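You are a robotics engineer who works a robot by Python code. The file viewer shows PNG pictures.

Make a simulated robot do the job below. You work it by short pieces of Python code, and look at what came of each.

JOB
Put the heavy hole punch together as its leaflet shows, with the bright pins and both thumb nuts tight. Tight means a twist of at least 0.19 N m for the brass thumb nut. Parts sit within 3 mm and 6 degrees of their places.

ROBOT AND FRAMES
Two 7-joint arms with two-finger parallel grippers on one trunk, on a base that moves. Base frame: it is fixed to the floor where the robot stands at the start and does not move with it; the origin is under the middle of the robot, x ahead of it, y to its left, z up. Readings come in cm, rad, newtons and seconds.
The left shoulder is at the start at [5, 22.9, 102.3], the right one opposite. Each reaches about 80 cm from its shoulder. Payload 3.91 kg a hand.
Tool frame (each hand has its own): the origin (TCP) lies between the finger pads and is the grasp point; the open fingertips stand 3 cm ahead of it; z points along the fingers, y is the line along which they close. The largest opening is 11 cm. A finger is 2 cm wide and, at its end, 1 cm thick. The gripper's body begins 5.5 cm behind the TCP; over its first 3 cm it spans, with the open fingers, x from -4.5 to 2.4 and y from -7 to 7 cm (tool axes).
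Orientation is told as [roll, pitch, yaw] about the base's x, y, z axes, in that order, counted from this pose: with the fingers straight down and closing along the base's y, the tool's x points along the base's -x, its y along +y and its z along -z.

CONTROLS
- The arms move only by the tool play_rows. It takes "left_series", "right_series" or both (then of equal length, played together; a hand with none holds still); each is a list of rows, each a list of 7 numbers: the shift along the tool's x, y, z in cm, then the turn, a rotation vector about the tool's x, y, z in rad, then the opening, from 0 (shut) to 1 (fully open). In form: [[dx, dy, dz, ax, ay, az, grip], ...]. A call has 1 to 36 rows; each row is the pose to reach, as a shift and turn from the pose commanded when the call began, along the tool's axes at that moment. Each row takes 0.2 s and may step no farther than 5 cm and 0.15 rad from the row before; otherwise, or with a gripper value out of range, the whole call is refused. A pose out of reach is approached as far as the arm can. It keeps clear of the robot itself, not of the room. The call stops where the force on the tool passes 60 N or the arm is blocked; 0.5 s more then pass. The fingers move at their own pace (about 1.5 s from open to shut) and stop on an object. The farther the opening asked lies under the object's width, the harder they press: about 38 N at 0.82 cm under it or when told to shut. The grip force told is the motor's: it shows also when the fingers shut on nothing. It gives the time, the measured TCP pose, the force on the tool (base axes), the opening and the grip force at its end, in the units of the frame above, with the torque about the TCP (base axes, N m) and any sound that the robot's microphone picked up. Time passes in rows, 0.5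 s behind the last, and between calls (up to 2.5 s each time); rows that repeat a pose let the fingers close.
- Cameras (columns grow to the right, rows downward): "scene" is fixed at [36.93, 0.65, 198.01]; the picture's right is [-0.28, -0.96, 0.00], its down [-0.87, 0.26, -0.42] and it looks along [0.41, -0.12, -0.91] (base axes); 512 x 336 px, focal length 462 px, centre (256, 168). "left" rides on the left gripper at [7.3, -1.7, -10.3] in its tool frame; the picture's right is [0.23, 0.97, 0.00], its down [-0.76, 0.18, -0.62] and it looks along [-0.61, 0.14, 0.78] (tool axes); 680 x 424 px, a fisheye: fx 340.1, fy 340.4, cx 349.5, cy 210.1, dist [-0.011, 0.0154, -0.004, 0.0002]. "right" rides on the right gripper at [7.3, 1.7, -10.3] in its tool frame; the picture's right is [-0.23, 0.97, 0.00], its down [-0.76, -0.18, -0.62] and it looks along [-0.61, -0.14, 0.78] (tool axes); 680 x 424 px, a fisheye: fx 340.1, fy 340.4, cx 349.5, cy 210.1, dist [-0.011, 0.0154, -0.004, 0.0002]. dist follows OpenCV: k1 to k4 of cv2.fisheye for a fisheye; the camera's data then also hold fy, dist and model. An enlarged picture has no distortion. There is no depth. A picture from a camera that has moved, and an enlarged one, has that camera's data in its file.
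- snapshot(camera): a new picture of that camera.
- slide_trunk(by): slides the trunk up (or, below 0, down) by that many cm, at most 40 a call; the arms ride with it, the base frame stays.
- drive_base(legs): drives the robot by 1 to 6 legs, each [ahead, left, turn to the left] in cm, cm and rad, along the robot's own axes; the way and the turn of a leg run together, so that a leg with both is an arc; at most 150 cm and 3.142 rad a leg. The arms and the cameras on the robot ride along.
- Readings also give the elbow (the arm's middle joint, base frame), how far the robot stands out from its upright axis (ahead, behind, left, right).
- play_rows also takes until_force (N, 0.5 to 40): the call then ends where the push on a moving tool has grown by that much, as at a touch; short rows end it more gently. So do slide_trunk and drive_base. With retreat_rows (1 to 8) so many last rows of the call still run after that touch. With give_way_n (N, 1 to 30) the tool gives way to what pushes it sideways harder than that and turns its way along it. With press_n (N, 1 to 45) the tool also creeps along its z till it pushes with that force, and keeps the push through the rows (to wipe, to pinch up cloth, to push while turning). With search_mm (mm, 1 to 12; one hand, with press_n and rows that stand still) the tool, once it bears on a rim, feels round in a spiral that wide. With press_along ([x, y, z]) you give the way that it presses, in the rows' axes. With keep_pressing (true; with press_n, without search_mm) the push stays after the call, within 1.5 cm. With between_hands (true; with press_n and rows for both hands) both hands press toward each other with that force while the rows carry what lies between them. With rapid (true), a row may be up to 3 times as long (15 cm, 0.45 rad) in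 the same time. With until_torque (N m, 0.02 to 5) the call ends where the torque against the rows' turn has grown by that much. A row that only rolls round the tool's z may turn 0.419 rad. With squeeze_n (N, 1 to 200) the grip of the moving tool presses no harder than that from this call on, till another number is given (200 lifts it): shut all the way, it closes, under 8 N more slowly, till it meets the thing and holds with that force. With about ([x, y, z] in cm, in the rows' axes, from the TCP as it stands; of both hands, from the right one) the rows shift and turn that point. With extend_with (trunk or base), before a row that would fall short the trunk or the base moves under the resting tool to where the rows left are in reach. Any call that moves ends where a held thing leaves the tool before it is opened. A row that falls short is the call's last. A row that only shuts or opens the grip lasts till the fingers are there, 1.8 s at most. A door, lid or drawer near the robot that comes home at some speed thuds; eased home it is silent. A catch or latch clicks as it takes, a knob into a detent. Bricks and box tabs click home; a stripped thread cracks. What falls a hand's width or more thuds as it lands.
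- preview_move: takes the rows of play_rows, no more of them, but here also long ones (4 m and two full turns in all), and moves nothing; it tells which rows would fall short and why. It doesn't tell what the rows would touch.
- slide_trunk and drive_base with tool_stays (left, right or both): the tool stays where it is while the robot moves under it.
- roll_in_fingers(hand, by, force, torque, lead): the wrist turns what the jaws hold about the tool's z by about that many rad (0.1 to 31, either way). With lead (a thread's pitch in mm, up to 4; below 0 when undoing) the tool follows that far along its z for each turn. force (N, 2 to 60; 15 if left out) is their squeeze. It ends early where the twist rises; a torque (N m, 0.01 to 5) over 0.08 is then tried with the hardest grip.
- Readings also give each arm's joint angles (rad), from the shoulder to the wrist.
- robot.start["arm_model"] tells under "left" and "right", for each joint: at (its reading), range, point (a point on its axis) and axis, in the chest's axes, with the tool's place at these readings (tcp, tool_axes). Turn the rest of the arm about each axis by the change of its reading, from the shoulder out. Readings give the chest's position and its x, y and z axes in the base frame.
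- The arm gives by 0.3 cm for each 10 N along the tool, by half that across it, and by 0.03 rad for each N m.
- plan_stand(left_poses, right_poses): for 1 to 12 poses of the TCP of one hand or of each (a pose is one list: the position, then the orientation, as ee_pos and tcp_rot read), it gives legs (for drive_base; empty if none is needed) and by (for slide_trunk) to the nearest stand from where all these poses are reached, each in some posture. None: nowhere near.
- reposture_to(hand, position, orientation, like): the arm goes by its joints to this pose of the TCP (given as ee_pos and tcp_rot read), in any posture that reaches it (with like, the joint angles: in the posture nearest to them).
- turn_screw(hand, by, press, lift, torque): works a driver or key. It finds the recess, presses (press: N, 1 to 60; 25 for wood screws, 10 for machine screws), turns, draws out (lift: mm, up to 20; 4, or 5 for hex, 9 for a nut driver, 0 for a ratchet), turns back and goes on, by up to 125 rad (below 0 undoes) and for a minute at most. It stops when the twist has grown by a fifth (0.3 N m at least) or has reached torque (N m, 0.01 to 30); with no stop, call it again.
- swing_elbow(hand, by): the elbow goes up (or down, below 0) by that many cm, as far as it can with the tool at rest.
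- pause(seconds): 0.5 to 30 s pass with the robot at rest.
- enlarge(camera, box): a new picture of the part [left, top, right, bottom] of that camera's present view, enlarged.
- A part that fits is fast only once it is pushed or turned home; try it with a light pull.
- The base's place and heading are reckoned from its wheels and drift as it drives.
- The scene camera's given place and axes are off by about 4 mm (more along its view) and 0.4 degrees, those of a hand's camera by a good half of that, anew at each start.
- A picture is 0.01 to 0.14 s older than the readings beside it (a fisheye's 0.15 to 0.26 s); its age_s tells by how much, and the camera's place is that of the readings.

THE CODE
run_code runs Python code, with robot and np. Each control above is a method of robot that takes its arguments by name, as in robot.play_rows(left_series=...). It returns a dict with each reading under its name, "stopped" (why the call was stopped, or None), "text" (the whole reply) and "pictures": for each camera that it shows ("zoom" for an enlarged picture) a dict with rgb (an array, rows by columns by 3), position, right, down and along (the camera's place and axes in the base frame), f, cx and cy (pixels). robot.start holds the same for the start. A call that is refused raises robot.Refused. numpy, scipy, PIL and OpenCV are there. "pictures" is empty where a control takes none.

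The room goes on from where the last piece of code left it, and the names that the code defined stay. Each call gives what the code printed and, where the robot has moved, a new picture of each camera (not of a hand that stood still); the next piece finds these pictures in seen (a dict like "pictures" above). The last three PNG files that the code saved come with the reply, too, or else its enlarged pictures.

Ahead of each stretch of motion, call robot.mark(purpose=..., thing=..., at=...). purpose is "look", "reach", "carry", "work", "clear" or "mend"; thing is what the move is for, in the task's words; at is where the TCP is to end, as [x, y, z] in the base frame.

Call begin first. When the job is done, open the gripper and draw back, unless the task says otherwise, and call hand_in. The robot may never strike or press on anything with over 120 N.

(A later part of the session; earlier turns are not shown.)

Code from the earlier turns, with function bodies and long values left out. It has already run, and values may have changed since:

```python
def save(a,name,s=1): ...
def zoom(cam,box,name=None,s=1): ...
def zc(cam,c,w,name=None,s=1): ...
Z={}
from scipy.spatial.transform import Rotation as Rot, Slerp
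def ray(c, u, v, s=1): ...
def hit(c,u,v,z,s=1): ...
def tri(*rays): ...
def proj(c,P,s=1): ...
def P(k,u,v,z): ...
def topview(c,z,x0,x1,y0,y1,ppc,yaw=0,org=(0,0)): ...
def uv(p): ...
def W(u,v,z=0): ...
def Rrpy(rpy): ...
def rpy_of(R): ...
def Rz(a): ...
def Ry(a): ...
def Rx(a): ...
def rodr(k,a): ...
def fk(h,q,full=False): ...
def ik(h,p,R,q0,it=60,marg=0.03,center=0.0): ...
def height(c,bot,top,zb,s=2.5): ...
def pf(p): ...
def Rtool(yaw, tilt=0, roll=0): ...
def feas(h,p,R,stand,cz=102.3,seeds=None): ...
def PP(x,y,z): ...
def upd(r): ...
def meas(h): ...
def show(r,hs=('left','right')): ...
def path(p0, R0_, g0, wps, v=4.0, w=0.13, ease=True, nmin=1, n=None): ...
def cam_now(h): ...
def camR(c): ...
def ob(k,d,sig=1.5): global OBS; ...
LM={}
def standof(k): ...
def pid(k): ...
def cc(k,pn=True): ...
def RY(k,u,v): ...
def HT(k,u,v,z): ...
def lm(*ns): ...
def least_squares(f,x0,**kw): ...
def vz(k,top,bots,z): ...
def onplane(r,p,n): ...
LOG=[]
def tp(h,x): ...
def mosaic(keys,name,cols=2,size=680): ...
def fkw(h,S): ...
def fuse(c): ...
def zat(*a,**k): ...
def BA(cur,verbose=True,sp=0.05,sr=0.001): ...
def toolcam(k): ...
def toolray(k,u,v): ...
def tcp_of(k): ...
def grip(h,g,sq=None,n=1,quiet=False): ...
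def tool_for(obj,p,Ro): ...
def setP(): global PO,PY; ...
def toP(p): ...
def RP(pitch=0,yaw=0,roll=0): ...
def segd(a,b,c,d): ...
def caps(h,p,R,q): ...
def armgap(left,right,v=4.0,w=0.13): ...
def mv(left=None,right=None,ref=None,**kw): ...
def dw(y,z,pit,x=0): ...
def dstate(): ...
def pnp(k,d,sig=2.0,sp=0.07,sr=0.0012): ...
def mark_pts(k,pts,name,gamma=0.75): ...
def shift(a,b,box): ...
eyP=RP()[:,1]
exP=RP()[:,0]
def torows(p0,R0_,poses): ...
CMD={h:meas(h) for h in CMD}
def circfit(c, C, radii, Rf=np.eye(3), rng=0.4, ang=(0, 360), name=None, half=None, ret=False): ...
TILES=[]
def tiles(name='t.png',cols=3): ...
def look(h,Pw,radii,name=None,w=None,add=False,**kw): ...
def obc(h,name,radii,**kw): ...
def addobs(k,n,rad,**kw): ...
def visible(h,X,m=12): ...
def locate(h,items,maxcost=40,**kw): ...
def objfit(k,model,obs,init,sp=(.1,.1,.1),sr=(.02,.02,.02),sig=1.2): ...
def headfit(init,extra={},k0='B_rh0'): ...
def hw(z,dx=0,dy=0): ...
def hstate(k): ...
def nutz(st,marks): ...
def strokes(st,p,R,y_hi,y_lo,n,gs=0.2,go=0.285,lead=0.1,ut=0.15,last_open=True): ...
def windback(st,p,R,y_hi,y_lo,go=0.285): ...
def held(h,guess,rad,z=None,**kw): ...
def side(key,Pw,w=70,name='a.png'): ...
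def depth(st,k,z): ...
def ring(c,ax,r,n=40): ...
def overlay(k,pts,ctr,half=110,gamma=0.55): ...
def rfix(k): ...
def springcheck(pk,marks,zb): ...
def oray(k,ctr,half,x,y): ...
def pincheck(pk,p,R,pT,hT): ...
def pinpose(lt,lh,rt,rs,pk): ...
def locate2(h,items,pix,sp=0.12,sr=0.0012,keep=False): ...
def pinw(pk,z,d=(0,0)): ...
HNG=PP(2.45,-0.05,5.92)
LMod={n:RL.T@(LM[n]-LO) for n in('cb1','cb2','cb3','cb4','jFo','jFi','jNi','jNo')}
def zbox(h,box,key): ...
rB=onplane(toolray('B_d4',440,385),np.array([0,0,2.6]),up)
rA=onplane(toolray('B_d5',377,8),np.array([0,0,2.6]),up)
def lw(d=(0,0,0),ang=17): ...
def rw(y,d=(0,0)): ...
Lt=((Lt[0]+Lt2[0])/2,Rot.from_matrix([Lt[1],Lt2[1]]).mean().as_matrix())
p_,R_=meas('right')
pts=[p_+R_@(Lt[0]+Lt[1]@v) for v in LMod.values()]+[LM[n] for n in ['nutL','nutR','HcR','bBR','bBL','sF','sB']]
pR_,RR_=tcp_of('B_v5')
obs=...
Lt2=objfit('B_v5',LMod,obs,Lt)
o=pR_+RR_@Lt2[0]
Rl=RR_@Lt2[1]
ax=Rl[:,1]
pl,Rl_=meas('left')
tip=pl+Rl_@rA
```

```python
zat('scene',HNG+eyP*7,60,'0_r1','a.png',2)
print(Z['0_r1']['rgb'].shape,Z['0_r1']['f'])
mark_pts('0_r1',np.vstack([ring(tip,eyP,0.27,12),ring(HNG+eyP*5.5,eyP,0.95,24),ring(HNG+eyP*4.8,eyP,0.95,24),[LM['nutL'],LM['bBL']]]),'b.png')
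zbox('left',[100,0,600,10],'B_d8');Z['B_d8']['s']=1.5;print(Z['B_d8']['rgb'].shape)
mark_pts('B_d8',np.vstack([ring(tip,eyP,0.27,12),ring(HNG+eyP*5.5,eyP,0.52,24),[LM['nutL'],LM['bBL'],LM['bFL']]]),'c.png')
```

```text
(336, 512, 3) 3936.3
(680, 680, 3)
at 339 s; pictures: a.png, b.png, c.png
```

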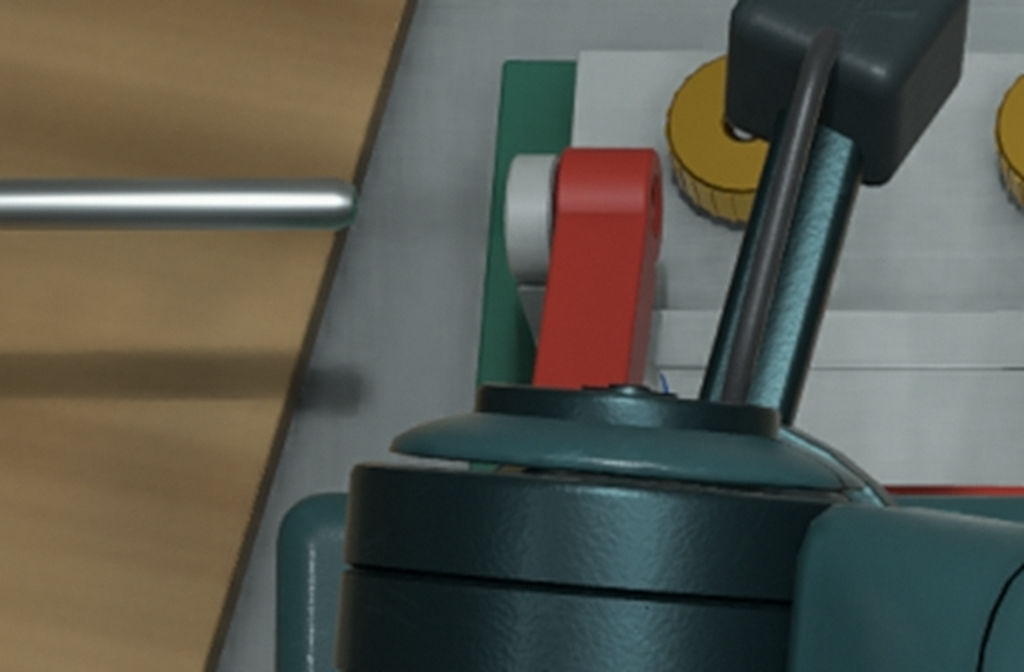

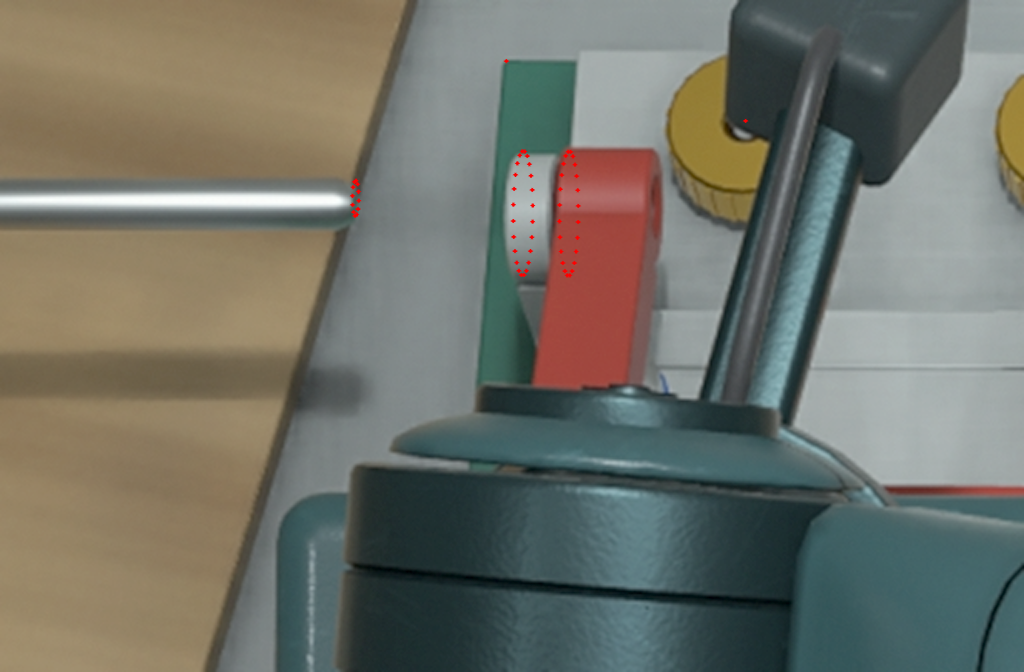

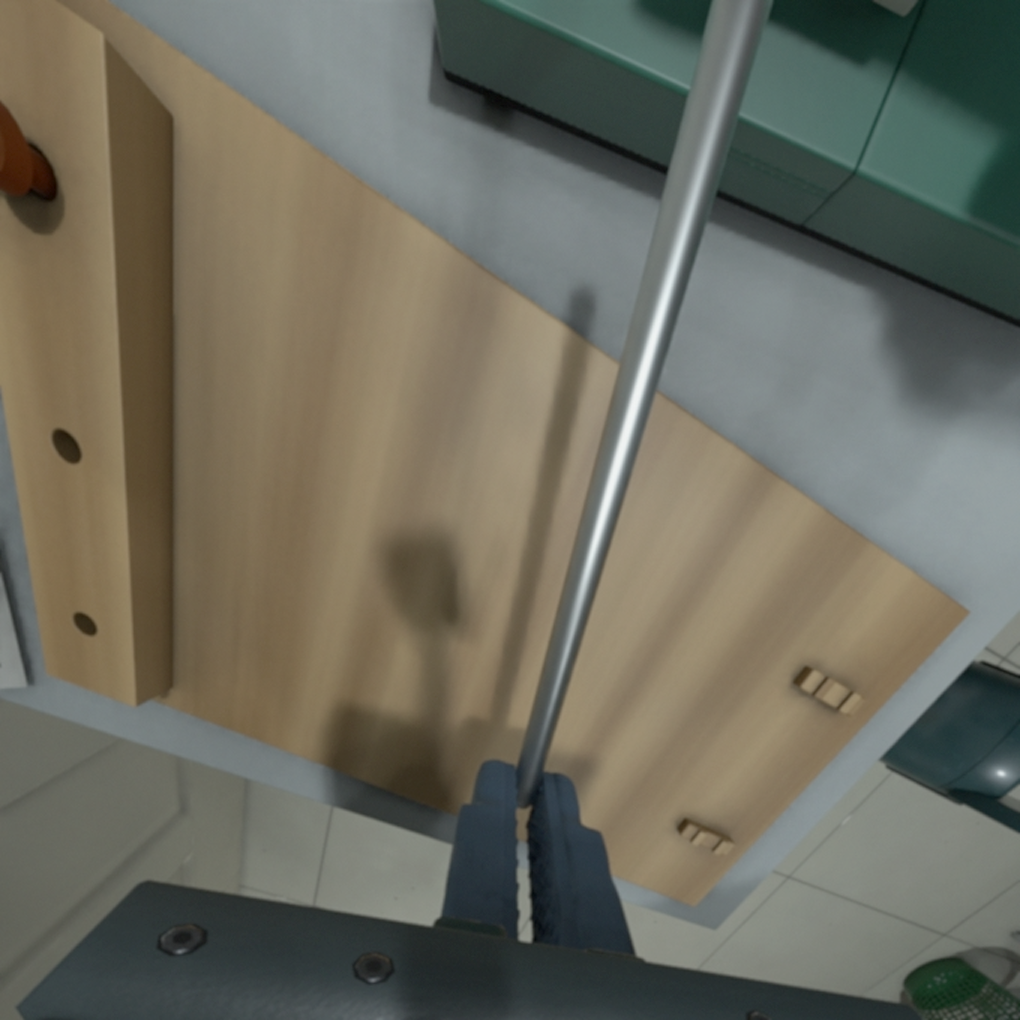

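```python
def T2(*a):
    rs=[RY(*q) for q in a];A=np.zeros((3,3));b=np.zeros(3)
    for o_,d in rs: M=np.eye(3)-np.outer(d,d)/(d@d);A+=M;b+=M@o_
    p=np.linalg.solve(A,b);return toP(p)-toP(HNG),[round(float(np.linalg.norm(np.cross(p-o_,d/np.linalg.norm(d)))),3) for o_,d in rs]
print('tip',T2(('0_r1',353,204.5),('B_rt',356,327)))
print('lever left eye inner',T2(('0_r1',655,205),('B_eL',481,268)))
print('dirs',RP().T@RY('0_r1',353,204.5)[1],RP().T@RY('B_rt',356,327)[1], toP(cc('B_rt')['position'])-toP(HNG))
zat('scene',HNG+eyP*5,30,'0_r2',None,2);zat('scene',HNG-eyP*5,30,'0_r3',None,2)
TILES.clear()
HL=HNG+RP()@[-0.09,0,0];HR=HNG+RP()@[-0.03,0,0]
def upr(c,y0,y1,r=1.0,ch=0.06):
    s=np.sign(y1-y0);return np.vstack([ring(c+eyP*y0,eyP,r-ch),ring(c+eyP*(y0+s*ch),eyP,r),ring(c+eyP*(y1-s*ch),eyP,r),ring(c+eyP*y1,eyP,r-ch),ring(c+eyP*y0,eyP,0.52)])
overlay('B_eL',upr(HL,4.9,5.6),HNG+eyP*5,half=220)
overlay('0_r2',upr(HL,4.9,5.6),HNG+eyP*5,half=100)
overlay('B_eR',upr(HR,-4.85,-5.55),HNG-eyP*5,half=180)
overlay('0_r3',upr(HR,-4.85,-5.55),HNG-eyP*5,half=100)
tiles(cols=2)
save(np.vstack([Z['0_r2']['rgb'],Z['0_r3']['rgb']]),'a.png',2)
```

```text
tip (array([0.055, 8.076, 0.124]), [0.003, 0.003])
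lever left eye inner (array([-0.079,  3.422,  0.488]), [0.003, 0.003])
dirs [ 0.419  0.176 -0.891] [ 0.324  0.455 -0.83 ] [-6.993 -1.808 18.156]
at 339 s; pictures: t.png, a.png
```

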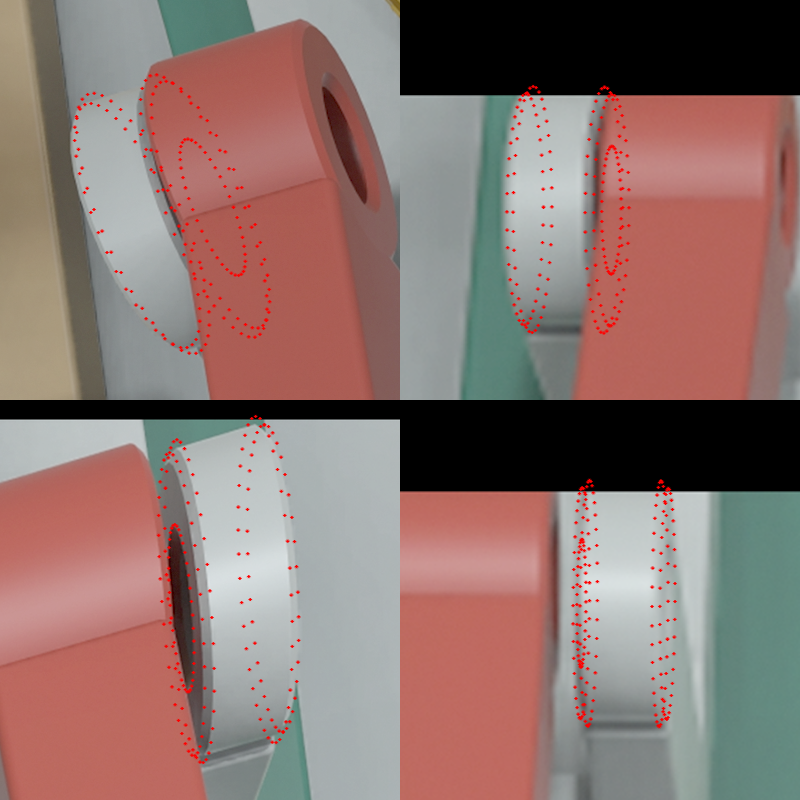

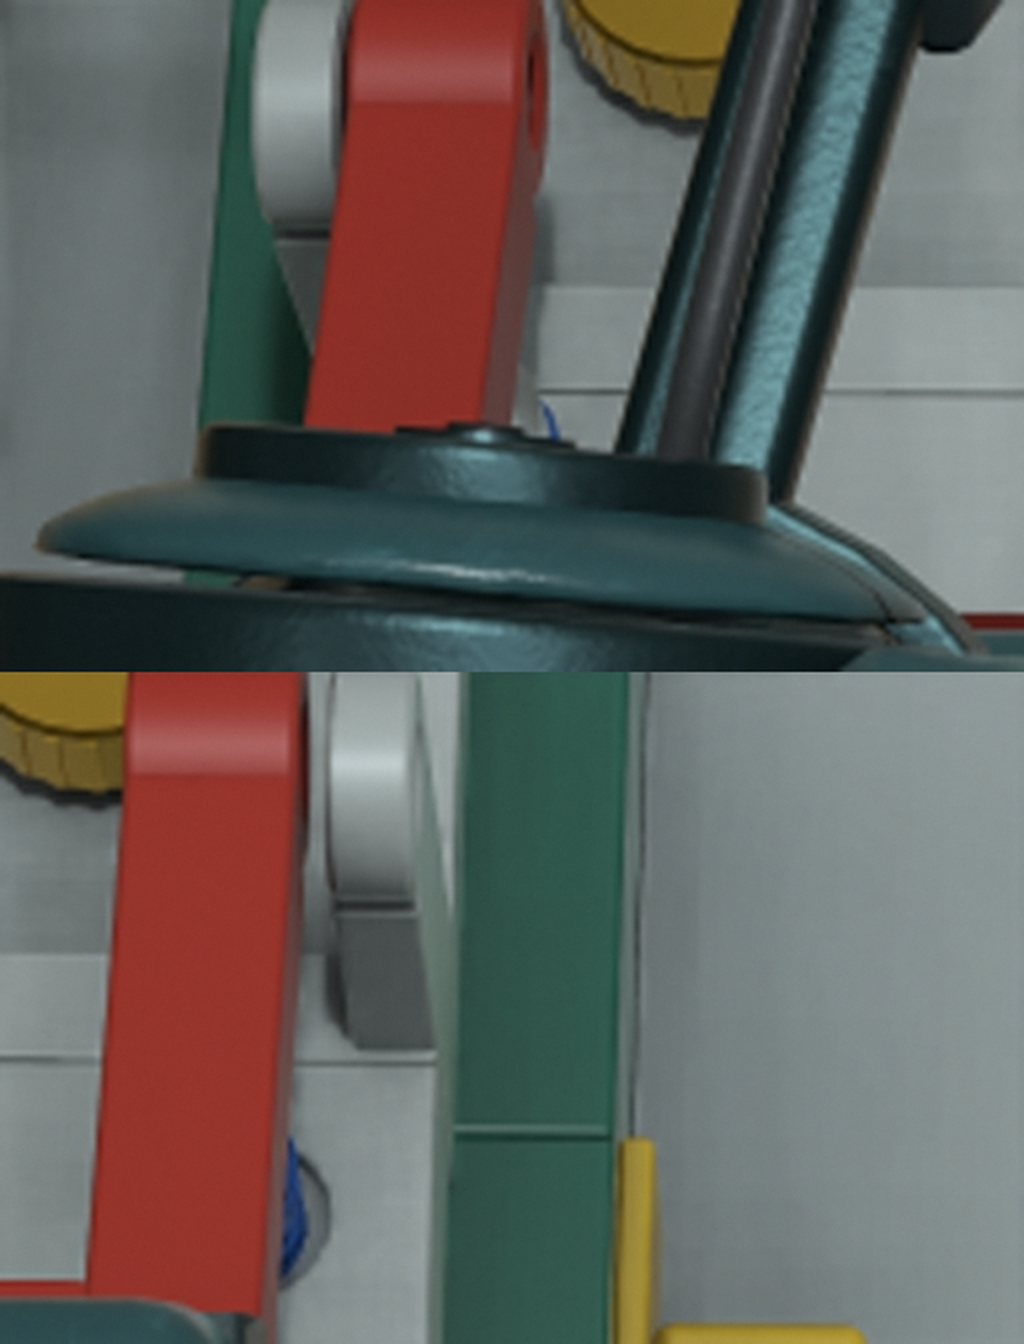

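```python
from scipy import ndimage as ndi
def rod_edges(k,ys,x0=0.0,z0=0.0,H=None,half=0.8):
    # sample across the rod (along px on plane z0) and give the strongest edges at about +-0.4
    H=HNG if H is None else H
    c=cc(k);g=c['rgb'].astype(float);out=[]
    t=np.arange(-half,half,0.005)
    for y in ys:
        ctr=H+RP()@[x0,y,z0];d=ctr-c['position'];n=np.cross(eyP,d);n/=np.linalg.norm(n);n*=np.sign(n@exP)
        pr=0
        for dy in np.linspace(-0.25,0.25,11):
            q=proj(c,ctr+eyP*dy+np.outer(t,n))-0.5
            pr=pr+np.stack([ndi.map_coordinates(g[...,i],[q[:,1],q[:,0]],order=1) for i in range(3)],1)/11
        out.append(pr)
    return t,out
zat('scene',HNG+eyP*14,85,'0_r4',None,2)
t,pr=rod_edges('0_r4',[9,11,13,15,17,19])
for y,p in zip([9,11,13,15,17,19],pr):
    s=(p[:,0]-p[:,2]);a=s[:20].mean();b=s[-20:].mean();m=np.median(s[abs(t-0.1)<0.25])
    lo=t[np.argmax(s<(a+m)/2)];hi=t[len(t)-1-np.argmax(s[::-1]<(b+m)/2)];print(y,round(lo,3),round(hi,3),'c',round((lo+hi)/2,3),'d',round(hi-lo,3))
mark_pts('0_r4',[HNG+eyP*y for y in np.arange(4,22,0.5)],'a.png')
pl,Rl_=meas('left');print(toP(pl+Rl_@rB)-toP(HNG),toP(pl+Rl_@rA)-toP(HNG),toP(CMD['left'][0]+CMD['left'][1]@rA)-toP(HNG))
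```

```text
9 -0.27 0.5 c 0.115 d 0.77
11 -0.28 0.48 c 0.1 d 0.76
13 -0.245 0.455 c 0.105 d 0.7
15 -0.24 0.44 c 0.1 d 0.68
17 -0.255 0.415 c 0.08 d 0.67
19 -0.27 0.395 c 0.063 d 0.665
[-0.13  21.588  0.128] [0.158 8.042 0.141] [0.06  8.065 0.087]
at 339 s; pictures: a.png
```

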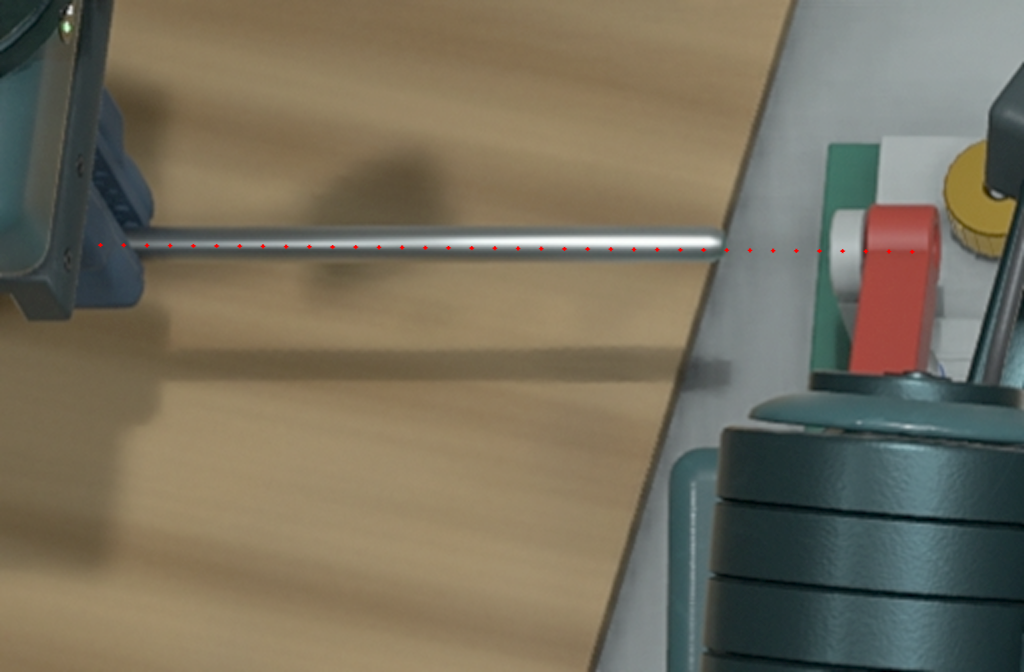

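```python
def rel(h,d,rv=(0,0,0),about=None,g=0):
    p,R=CMD[h];Q=Rot.from_rotvec(RP()@np.radians(rv)).as_matrix()
    a=p if about is None else about
    return (a+Q@(p-a)+RP()@np.array(d,float),Q@R,g)
wl=rel('left',(-0.14,-2.05,-0.13));wr=rel('right',(-0.04,-0.07,-0.30))
robot.mark(purpose='carry',thing='hinge rod',at=[float(v) for v in wl[0]])
r=mv(left=[wl],right=[wr],v=1.0,hold=3,until_force=3)
print(r.get('left_mean force'),r.get('right_mean force'))
def views(n):
    zbox('right',[160,0,480,160],'B_v%d'%n);Z['B_v%d'%n]['s']=1.5
    zbox('right',[200,0,280,60],'B_eL%d'%n);zbox('right',[340,0,450,10],'B_eR%d'%n)
    zat('scene',HNG+eyP*1.5,70,'0_r%d'%n,'c.png',2)
    p_,R_=meas('right')
    pts=[LM[m] for m in ['nutL','nutR','HcR','bBR','bBL','sF','sB']]
    mark_pts('B_v%d'%n,pts,'a.png');mosaic(['B_eL%d'%n,'B_eR%d'%n],'b.png')
views(6)
```

```text
left err [-0.001 -0.056 -0.048] [-0.024 -0.044  0.315]
right err [-0.002  0.018  0.031] [0.088 0.078 0.17 ]
t 340.9 stopped: None
  left p [94.4  17.25 91.46] rpy [-0.1  0.1 73.9] F [-0.9 -0.1 -0.9] M [ 0.01  0.01 -0.01] w 0.66 g 37.8 q [ 1.64  0.76 -1.41  1.77 -1.48  1.77 -0.38] elb [ 90.  47. 104.]
  right p [79.58  1.39 94.36] rpy [  0.2  22.7 163.5] F [ 0.1  0.  -1.8] M [0.04 0.02 0.03] w 9.42 g 37.6 q [ 2.15  0.37 -1.81  2.05 -1.49  1.28  1.5 ] elb [ 58. -22. 118.]
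  > left joints allow a turn about the tool's z of: [2.618, -3.316]
  > right joints allow a turn about the tool's z of: [2.269, -4.363]
  > stops so far: 1
[0.15, 0.26, -0.65] [0.33, -0.23, -1.12]
at 341 s; pictures: scene, right, left, c.png, a.png, b.png
```

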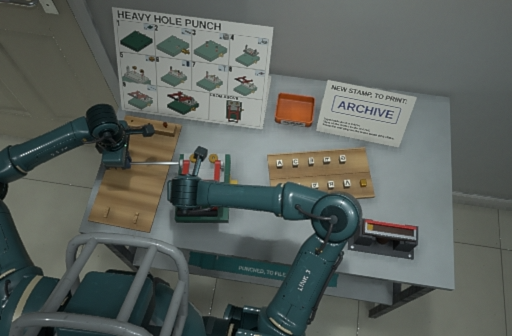

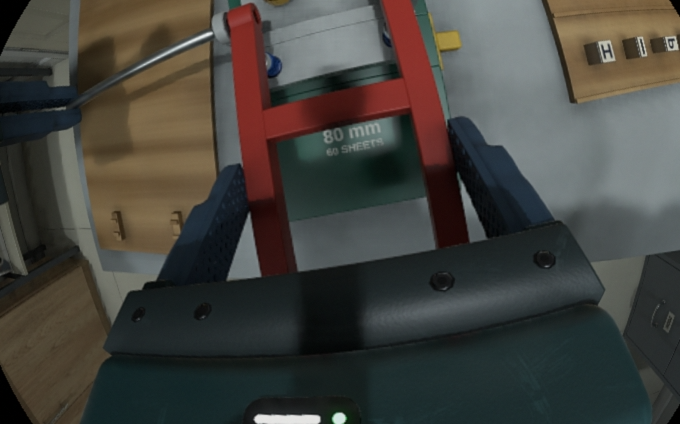

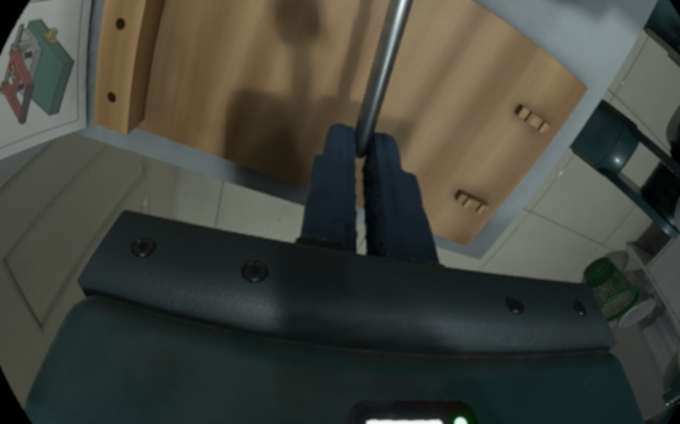

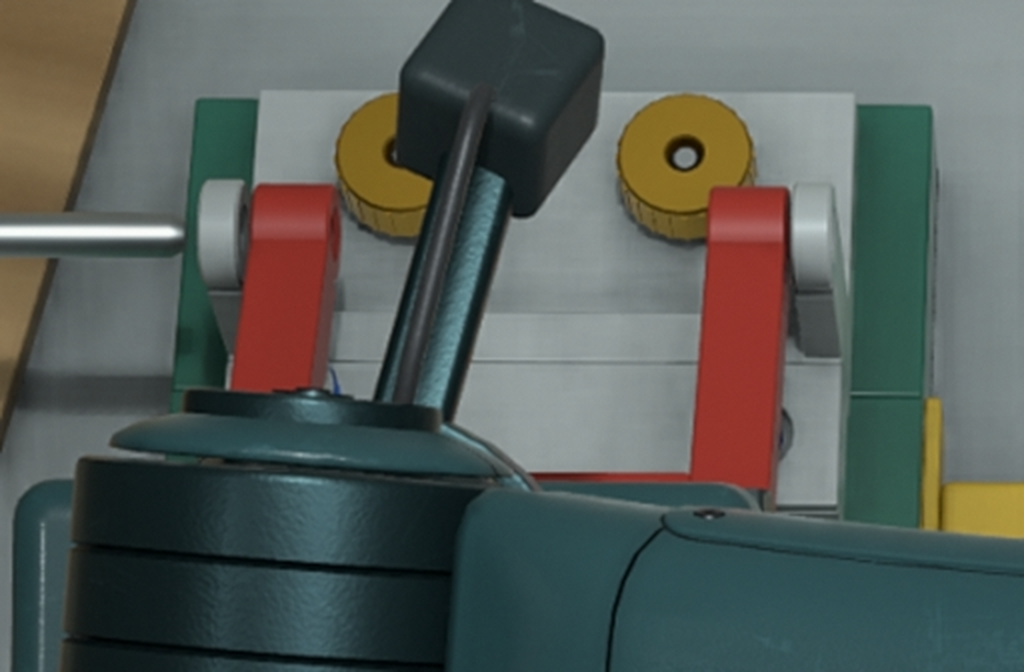

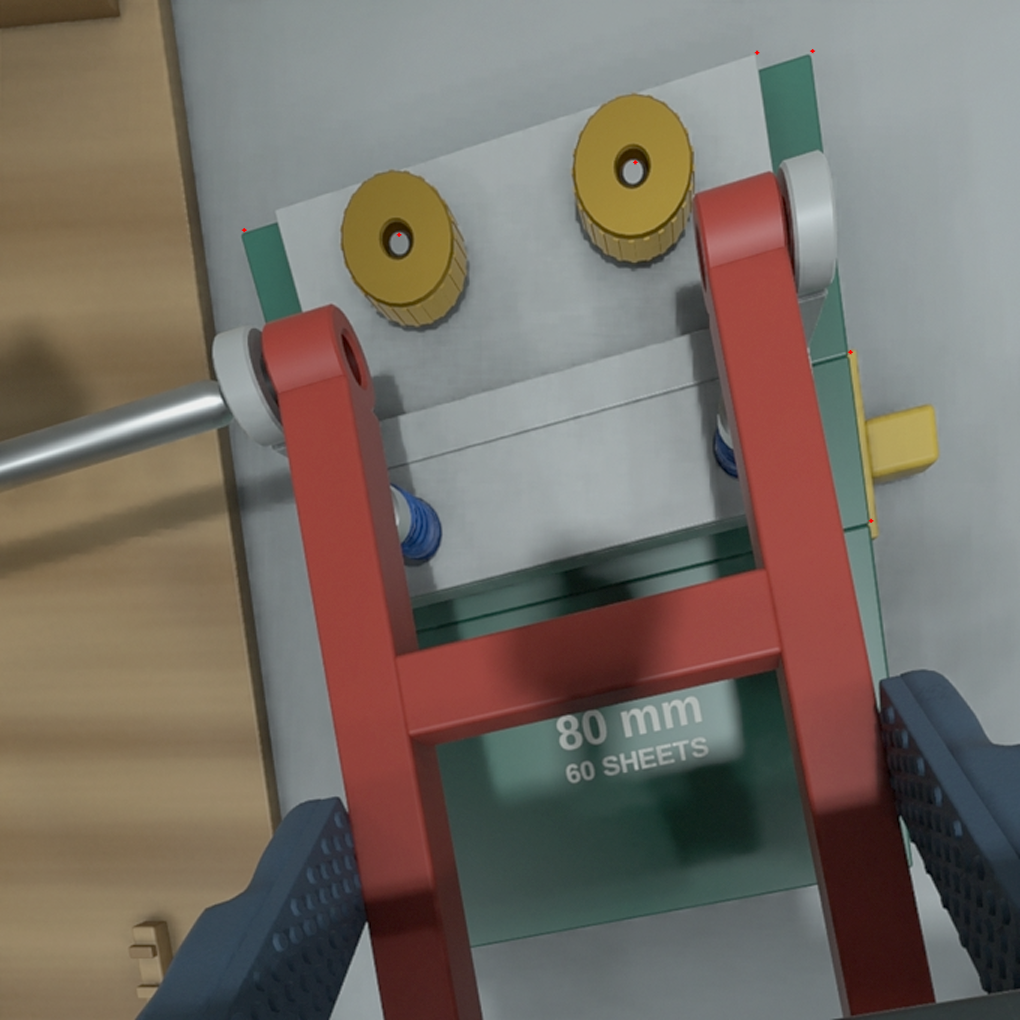

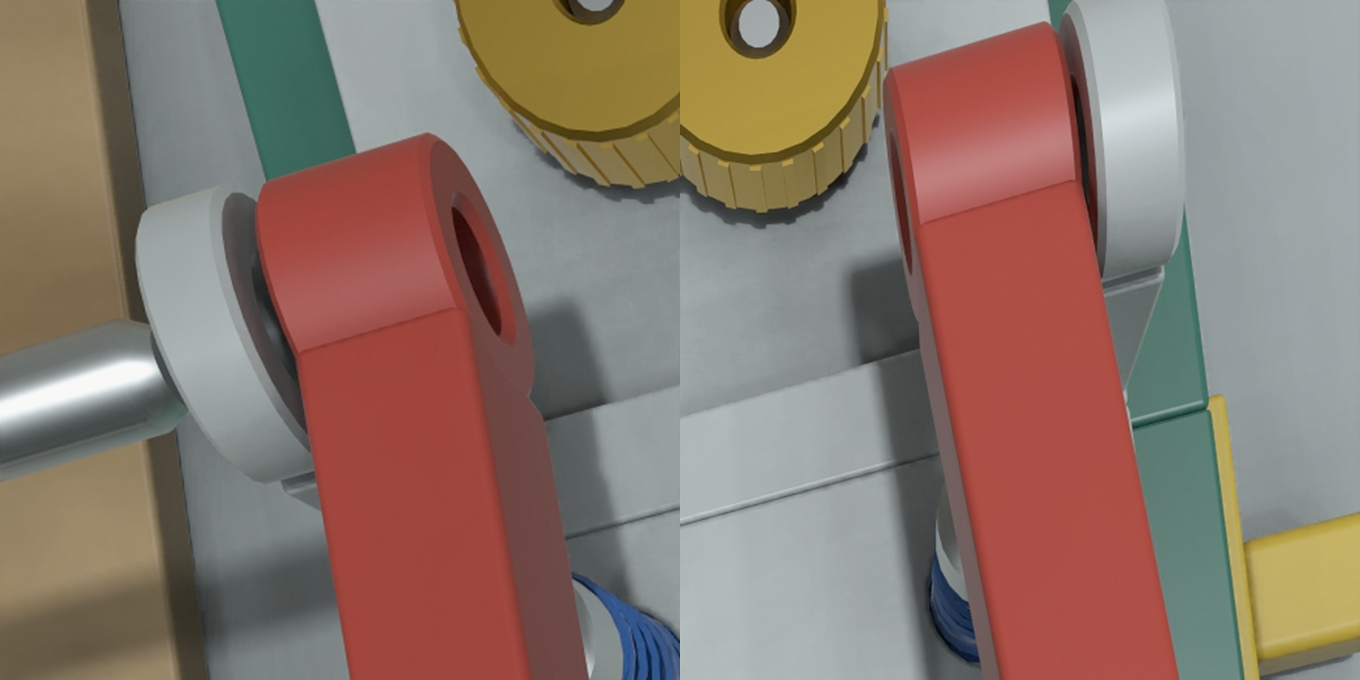

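```python
AX=RP()@np.array([0.005,-1,0.0])
def push(steps,hold=3,side=(0,0),**kw):
    p,R=CMD['left'];s=np.cumsum(steps);S=RP()@np.array([side[0],0,side[1]])
    rows=[list(R.T@(AX*a+S*a/s[-1]))+[0,0,0,0] for a in s];rows+=[rows[-1]]*hold
    r=upd(robot.play_rows(left_series=[[float(v) for v in x] for x in rows],**kw));LOG.append({k:v for k,v in r.items() if k!='pictures'})
    if r['stopped'] or 'give_way_n' in kw: CMD['left']=meas('left')
    else: CMD['left']=(p+AX*s[-1]+S,R)
    show(r,('left','right'));pl,Rl_=meas('left')
    print('tip',toP(pl+Rl_@rA)-toP(HNG),'grip end',toP(pl+Rl_@rB)-toP(HNG),'F_P left',RP().T@np.array(r.get('left_mean force') or r['left_ft_force']),'right',RP().T@np.array(r.get('right_mean force') or r['right_ft_force']))
    return r
steps=[0.13]*14+[0.2,0.3,0.4]+[0.5]*11+[0.35,0.2]
print(sum(steps),len(steps))
robot.mark(purpose='work',thing='hinge rod',at=[float(v) for v in CMD['left'][0]+AX*sum(steps)])
r=push(steps,until_force=5)
views(7)
```

```text
8.77 30
t 347.7 stopped: None
  left p [91.92  8.82 91.43] rpy [-0.2  0.1 73.6] F [ 1.   0.8 -1.1] M [ 0.04 -0.03  0.04] w 0.66 g 38.3 q [ 1.65  0.51 -1.42  1.63 -1.5   1.76 -0.27] elb [ 91.  38. 105.]
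  right p [79.55  1.41 94.38] rpy [  0.2  22.7 163. ] F [-1.   0.1 -0.7] M [-0.01  0.01 -0.04] w 9.42 g 37.8 q [ 2.16  0.37 -1.81  2.05 -1.49  1.28  1.51] elb [ 57. -22. 119.]
  > left joints allow a turn about the tool's z of: [2.618, -3.316]
  > stops so far: 1
tip [ 0.004 -2.826 -0.118] grip end [-0.216 10.721 -0.132] F_P left [1.198 0.841 0.27 ] right [-0.959 -0.32  -0.37 ]
at 348 s; pictures: scene, left, c.png, a.png, b.png
```

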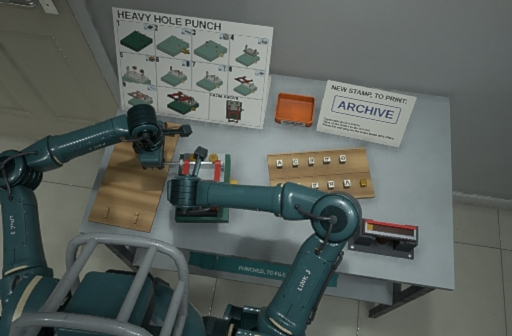

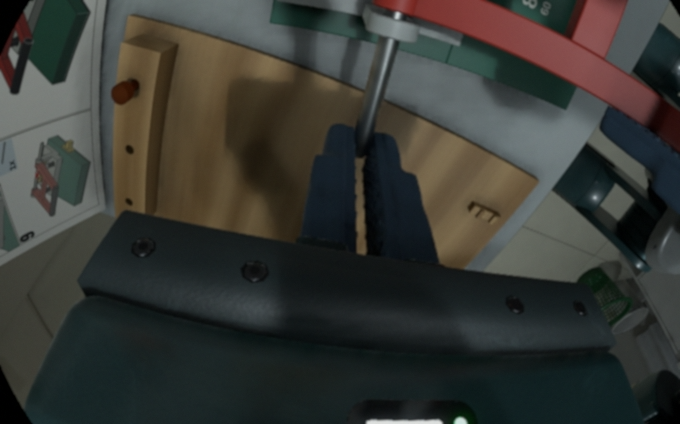

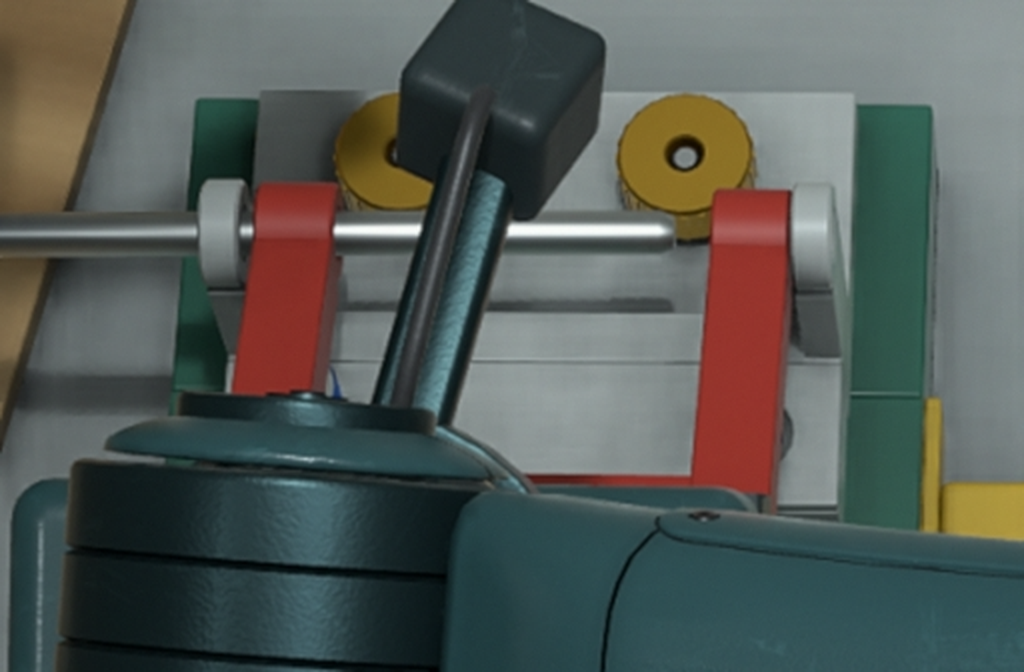

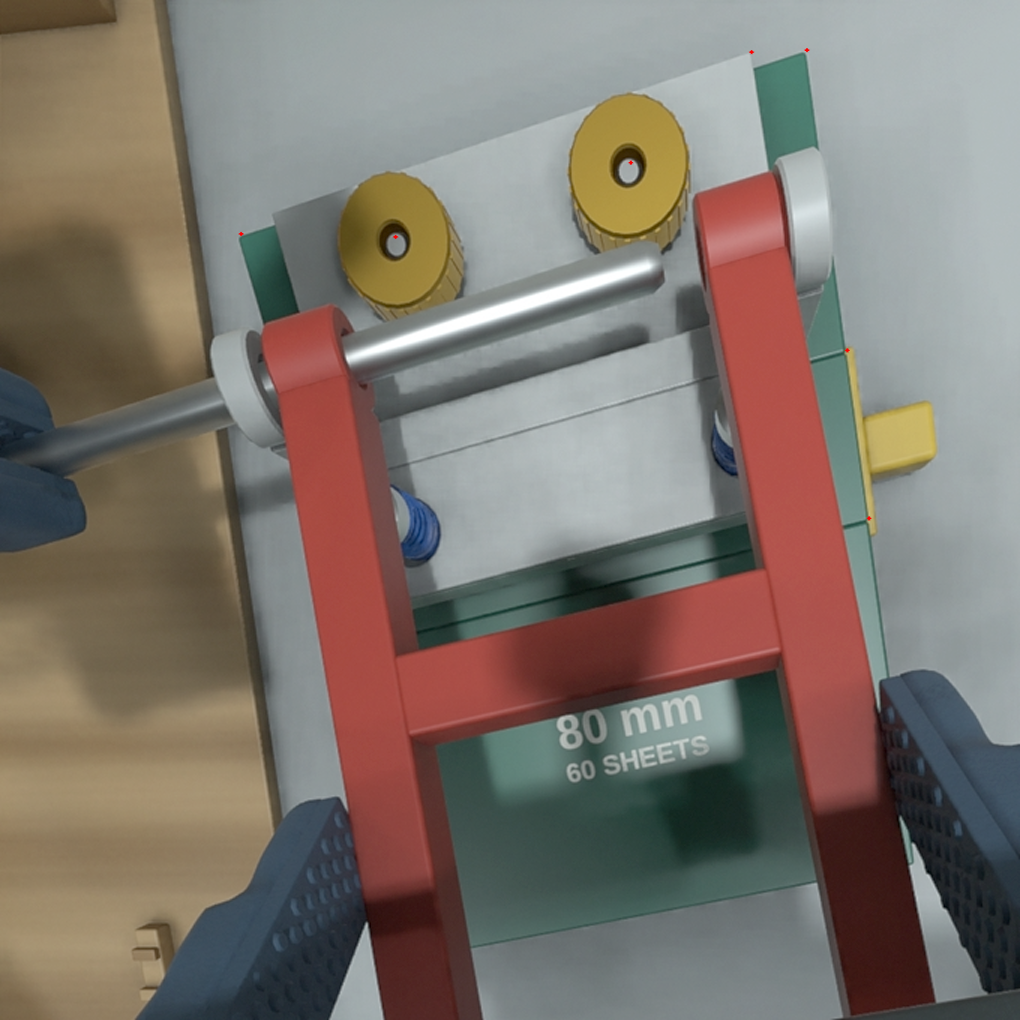

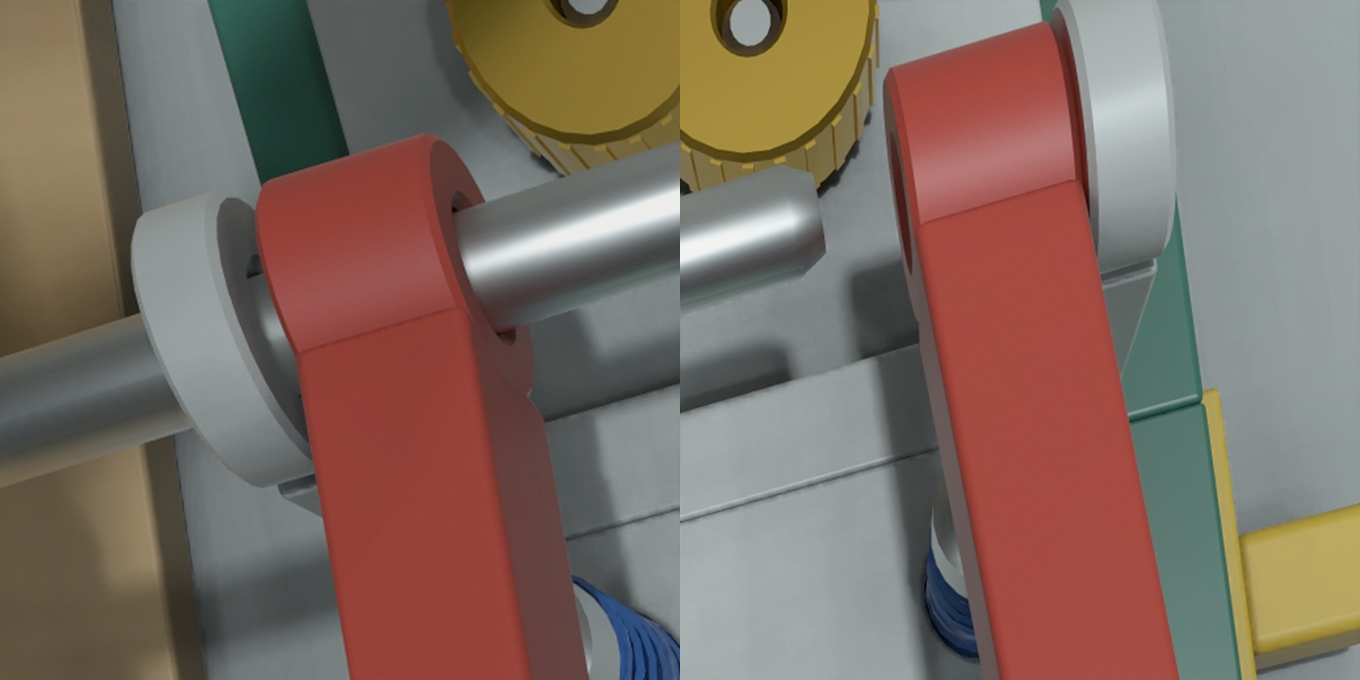

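```python
def onaxis(k,u,v):
    o_,d=RY(k,u,v);A0=HNG+RP()@[-0.06,0,0];M=np.stack([d,-eyP],1);s=np.linalg.lstsq(M,A0-o_,rcond=None)[0];return round(float(s[1]),3),(toP(o_+d*s[0])-toP(HNG))[[0,2]]
pnp('B_v7',{'HcR':(751,55),'bBR':(805,53),'bBL':(240,237),'sF':(868,520),'sB':(847,351),'nutL':(394,238),'nutR':(628,165)},sig=1.2,sp=0.12)
print('tip scene',onaxis('0_r7',676,232),'tip right',onaxis('B_eR7',820-680,212))
print('upright faces right cam: L out',onaxis('0_r7',210,235),'R out',onaxis('0_r7',833,238))
zbox('left',[260,0,500,170],'B_d9');Z['B_d9']['s']=1.5
pl,Rl_=meas('left')
mark_pts('B_d9',np.vstack([ring(pl+Rl_@rB,eyP,0.27,16),ring(HL+eyP*5.6,eyP,0.52,24),ring(HL+eyP*5.6,eyP,0.92,24)]),'a.png')
zat('scene',HNG+[0,0,12],150,'0_w1','b.png',2)
```

```text
pnp B_v7 [ 0.031 -0.03  -0.005] [-1.  -0.6  0.4 -0.7  0.1 -1.  -0.1  0.1 -1.1  1.1  0.3  1.1  1.3 -0.1]
tip scene (-2.738, array([0.008, 0.031])) tip right (-2.701, array([0.014, 0.029]))
upright faces right cam: L out (5.553, array([-0.107, -0.02 ])) R out (-5.534, array([-0.066, -0.004]))
at 348 s; pictures: a.png, b.png
```

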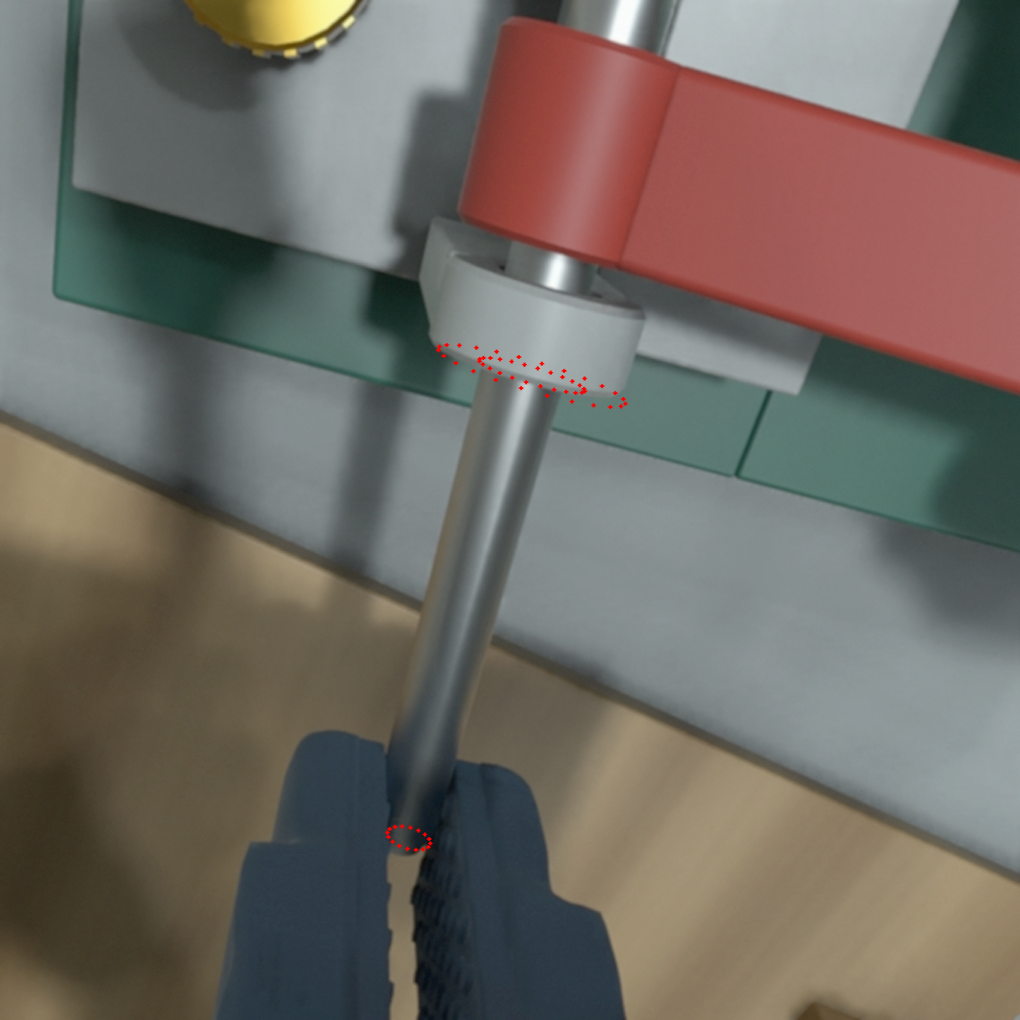

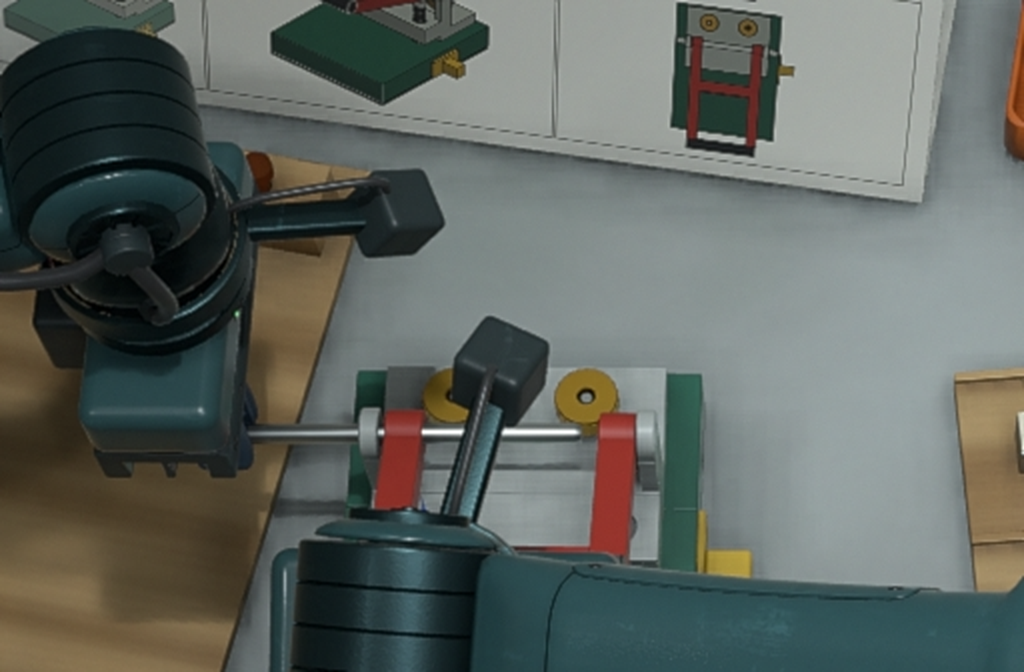

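```python
p,R=CMD['left'];piv=HL+eyP*5.2
steps=[0.13]*20+[0.2,0.25,0.3,0.25,0.2,0.12,0.06];s=np.cumsum(steps);print(s[-1])
ps=[]
for i,a in enumerate(s):
    f=min(1,(i+1)/4);Q=Rot.from_rotvec([0,0,np.radians(-0.6*f)]).as_matrix()
    ps.append((piv+Q@(p-piv)+RP()@np.array([0.04,0,0.04])*f+AX*a,Q@R,0))
ps+=[ps[-1]]*3
robot.mark(purpose='work',thing='hinge rod',at=[float(v) for v in ps[-1][0]])
r=upd(robot.play_rows(left_series=torows(p,R,ps),until_force=6));LOG.append({k:v for k,v in r.items() if k!='pictures'})
CMD['left']=meas('left') if r['stopped'] else ps[-1][:2]
show(r,('left','right'));pl,Rl_=meas('left')
print('tip',toP(pl+Rl_@rA)-toP(HNG),'grip end',toP(pl+Rl_@rB)-toP(HNG),'F_P left',RP().T@np.array(r.get('left_mean force') or r['left_ft_force']),'right',RP().T@np.array(r.get('right_mean force') or r['right_ft_force']))
views(8)
zbox('left',[260,0,500,170],'B_d10');save(Z['B_d10']['rgb'],'b.png',1.5)
```

```text
3.979999999999999
t 353.9 stopped: None
  left p [90.9   5.15 91.57] rpy [-0.2  0.1 73.1] F [ 0.9  0.1 -0.4] M [ 0.03 -0.02  0.02] w 0.66 g 38.0 q [ 1.65  0.39 -1.42  1.53 -1.5   1.75 -0.26] elb [ 90.  35. 105.]
  right p [79.56  1.41 94.38] rpy [  0.2  22.8 163. ] F [-0.1 -0.9 -1.1] M [ 0.01 -0.05 -0.01] w 9.42 g 38.0 q [ 2.16  0.37 -1.81  2.05 -1.5   1.28  1.51] elb [ 58. -21. 118.]
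  > left joints allow a turn about the tool's z of: [2.618, -3.316]
  > stops so far: 1
tip [-0.021 -6.637  0.035] grip end [-0.133  6.911  0.007] F_P left [ 0.184  0.327 -0.16 ] right [-0.44 -0.55 -0.37]
at 354 s; pictures: scene, left, c.png, a.png, b.png
```

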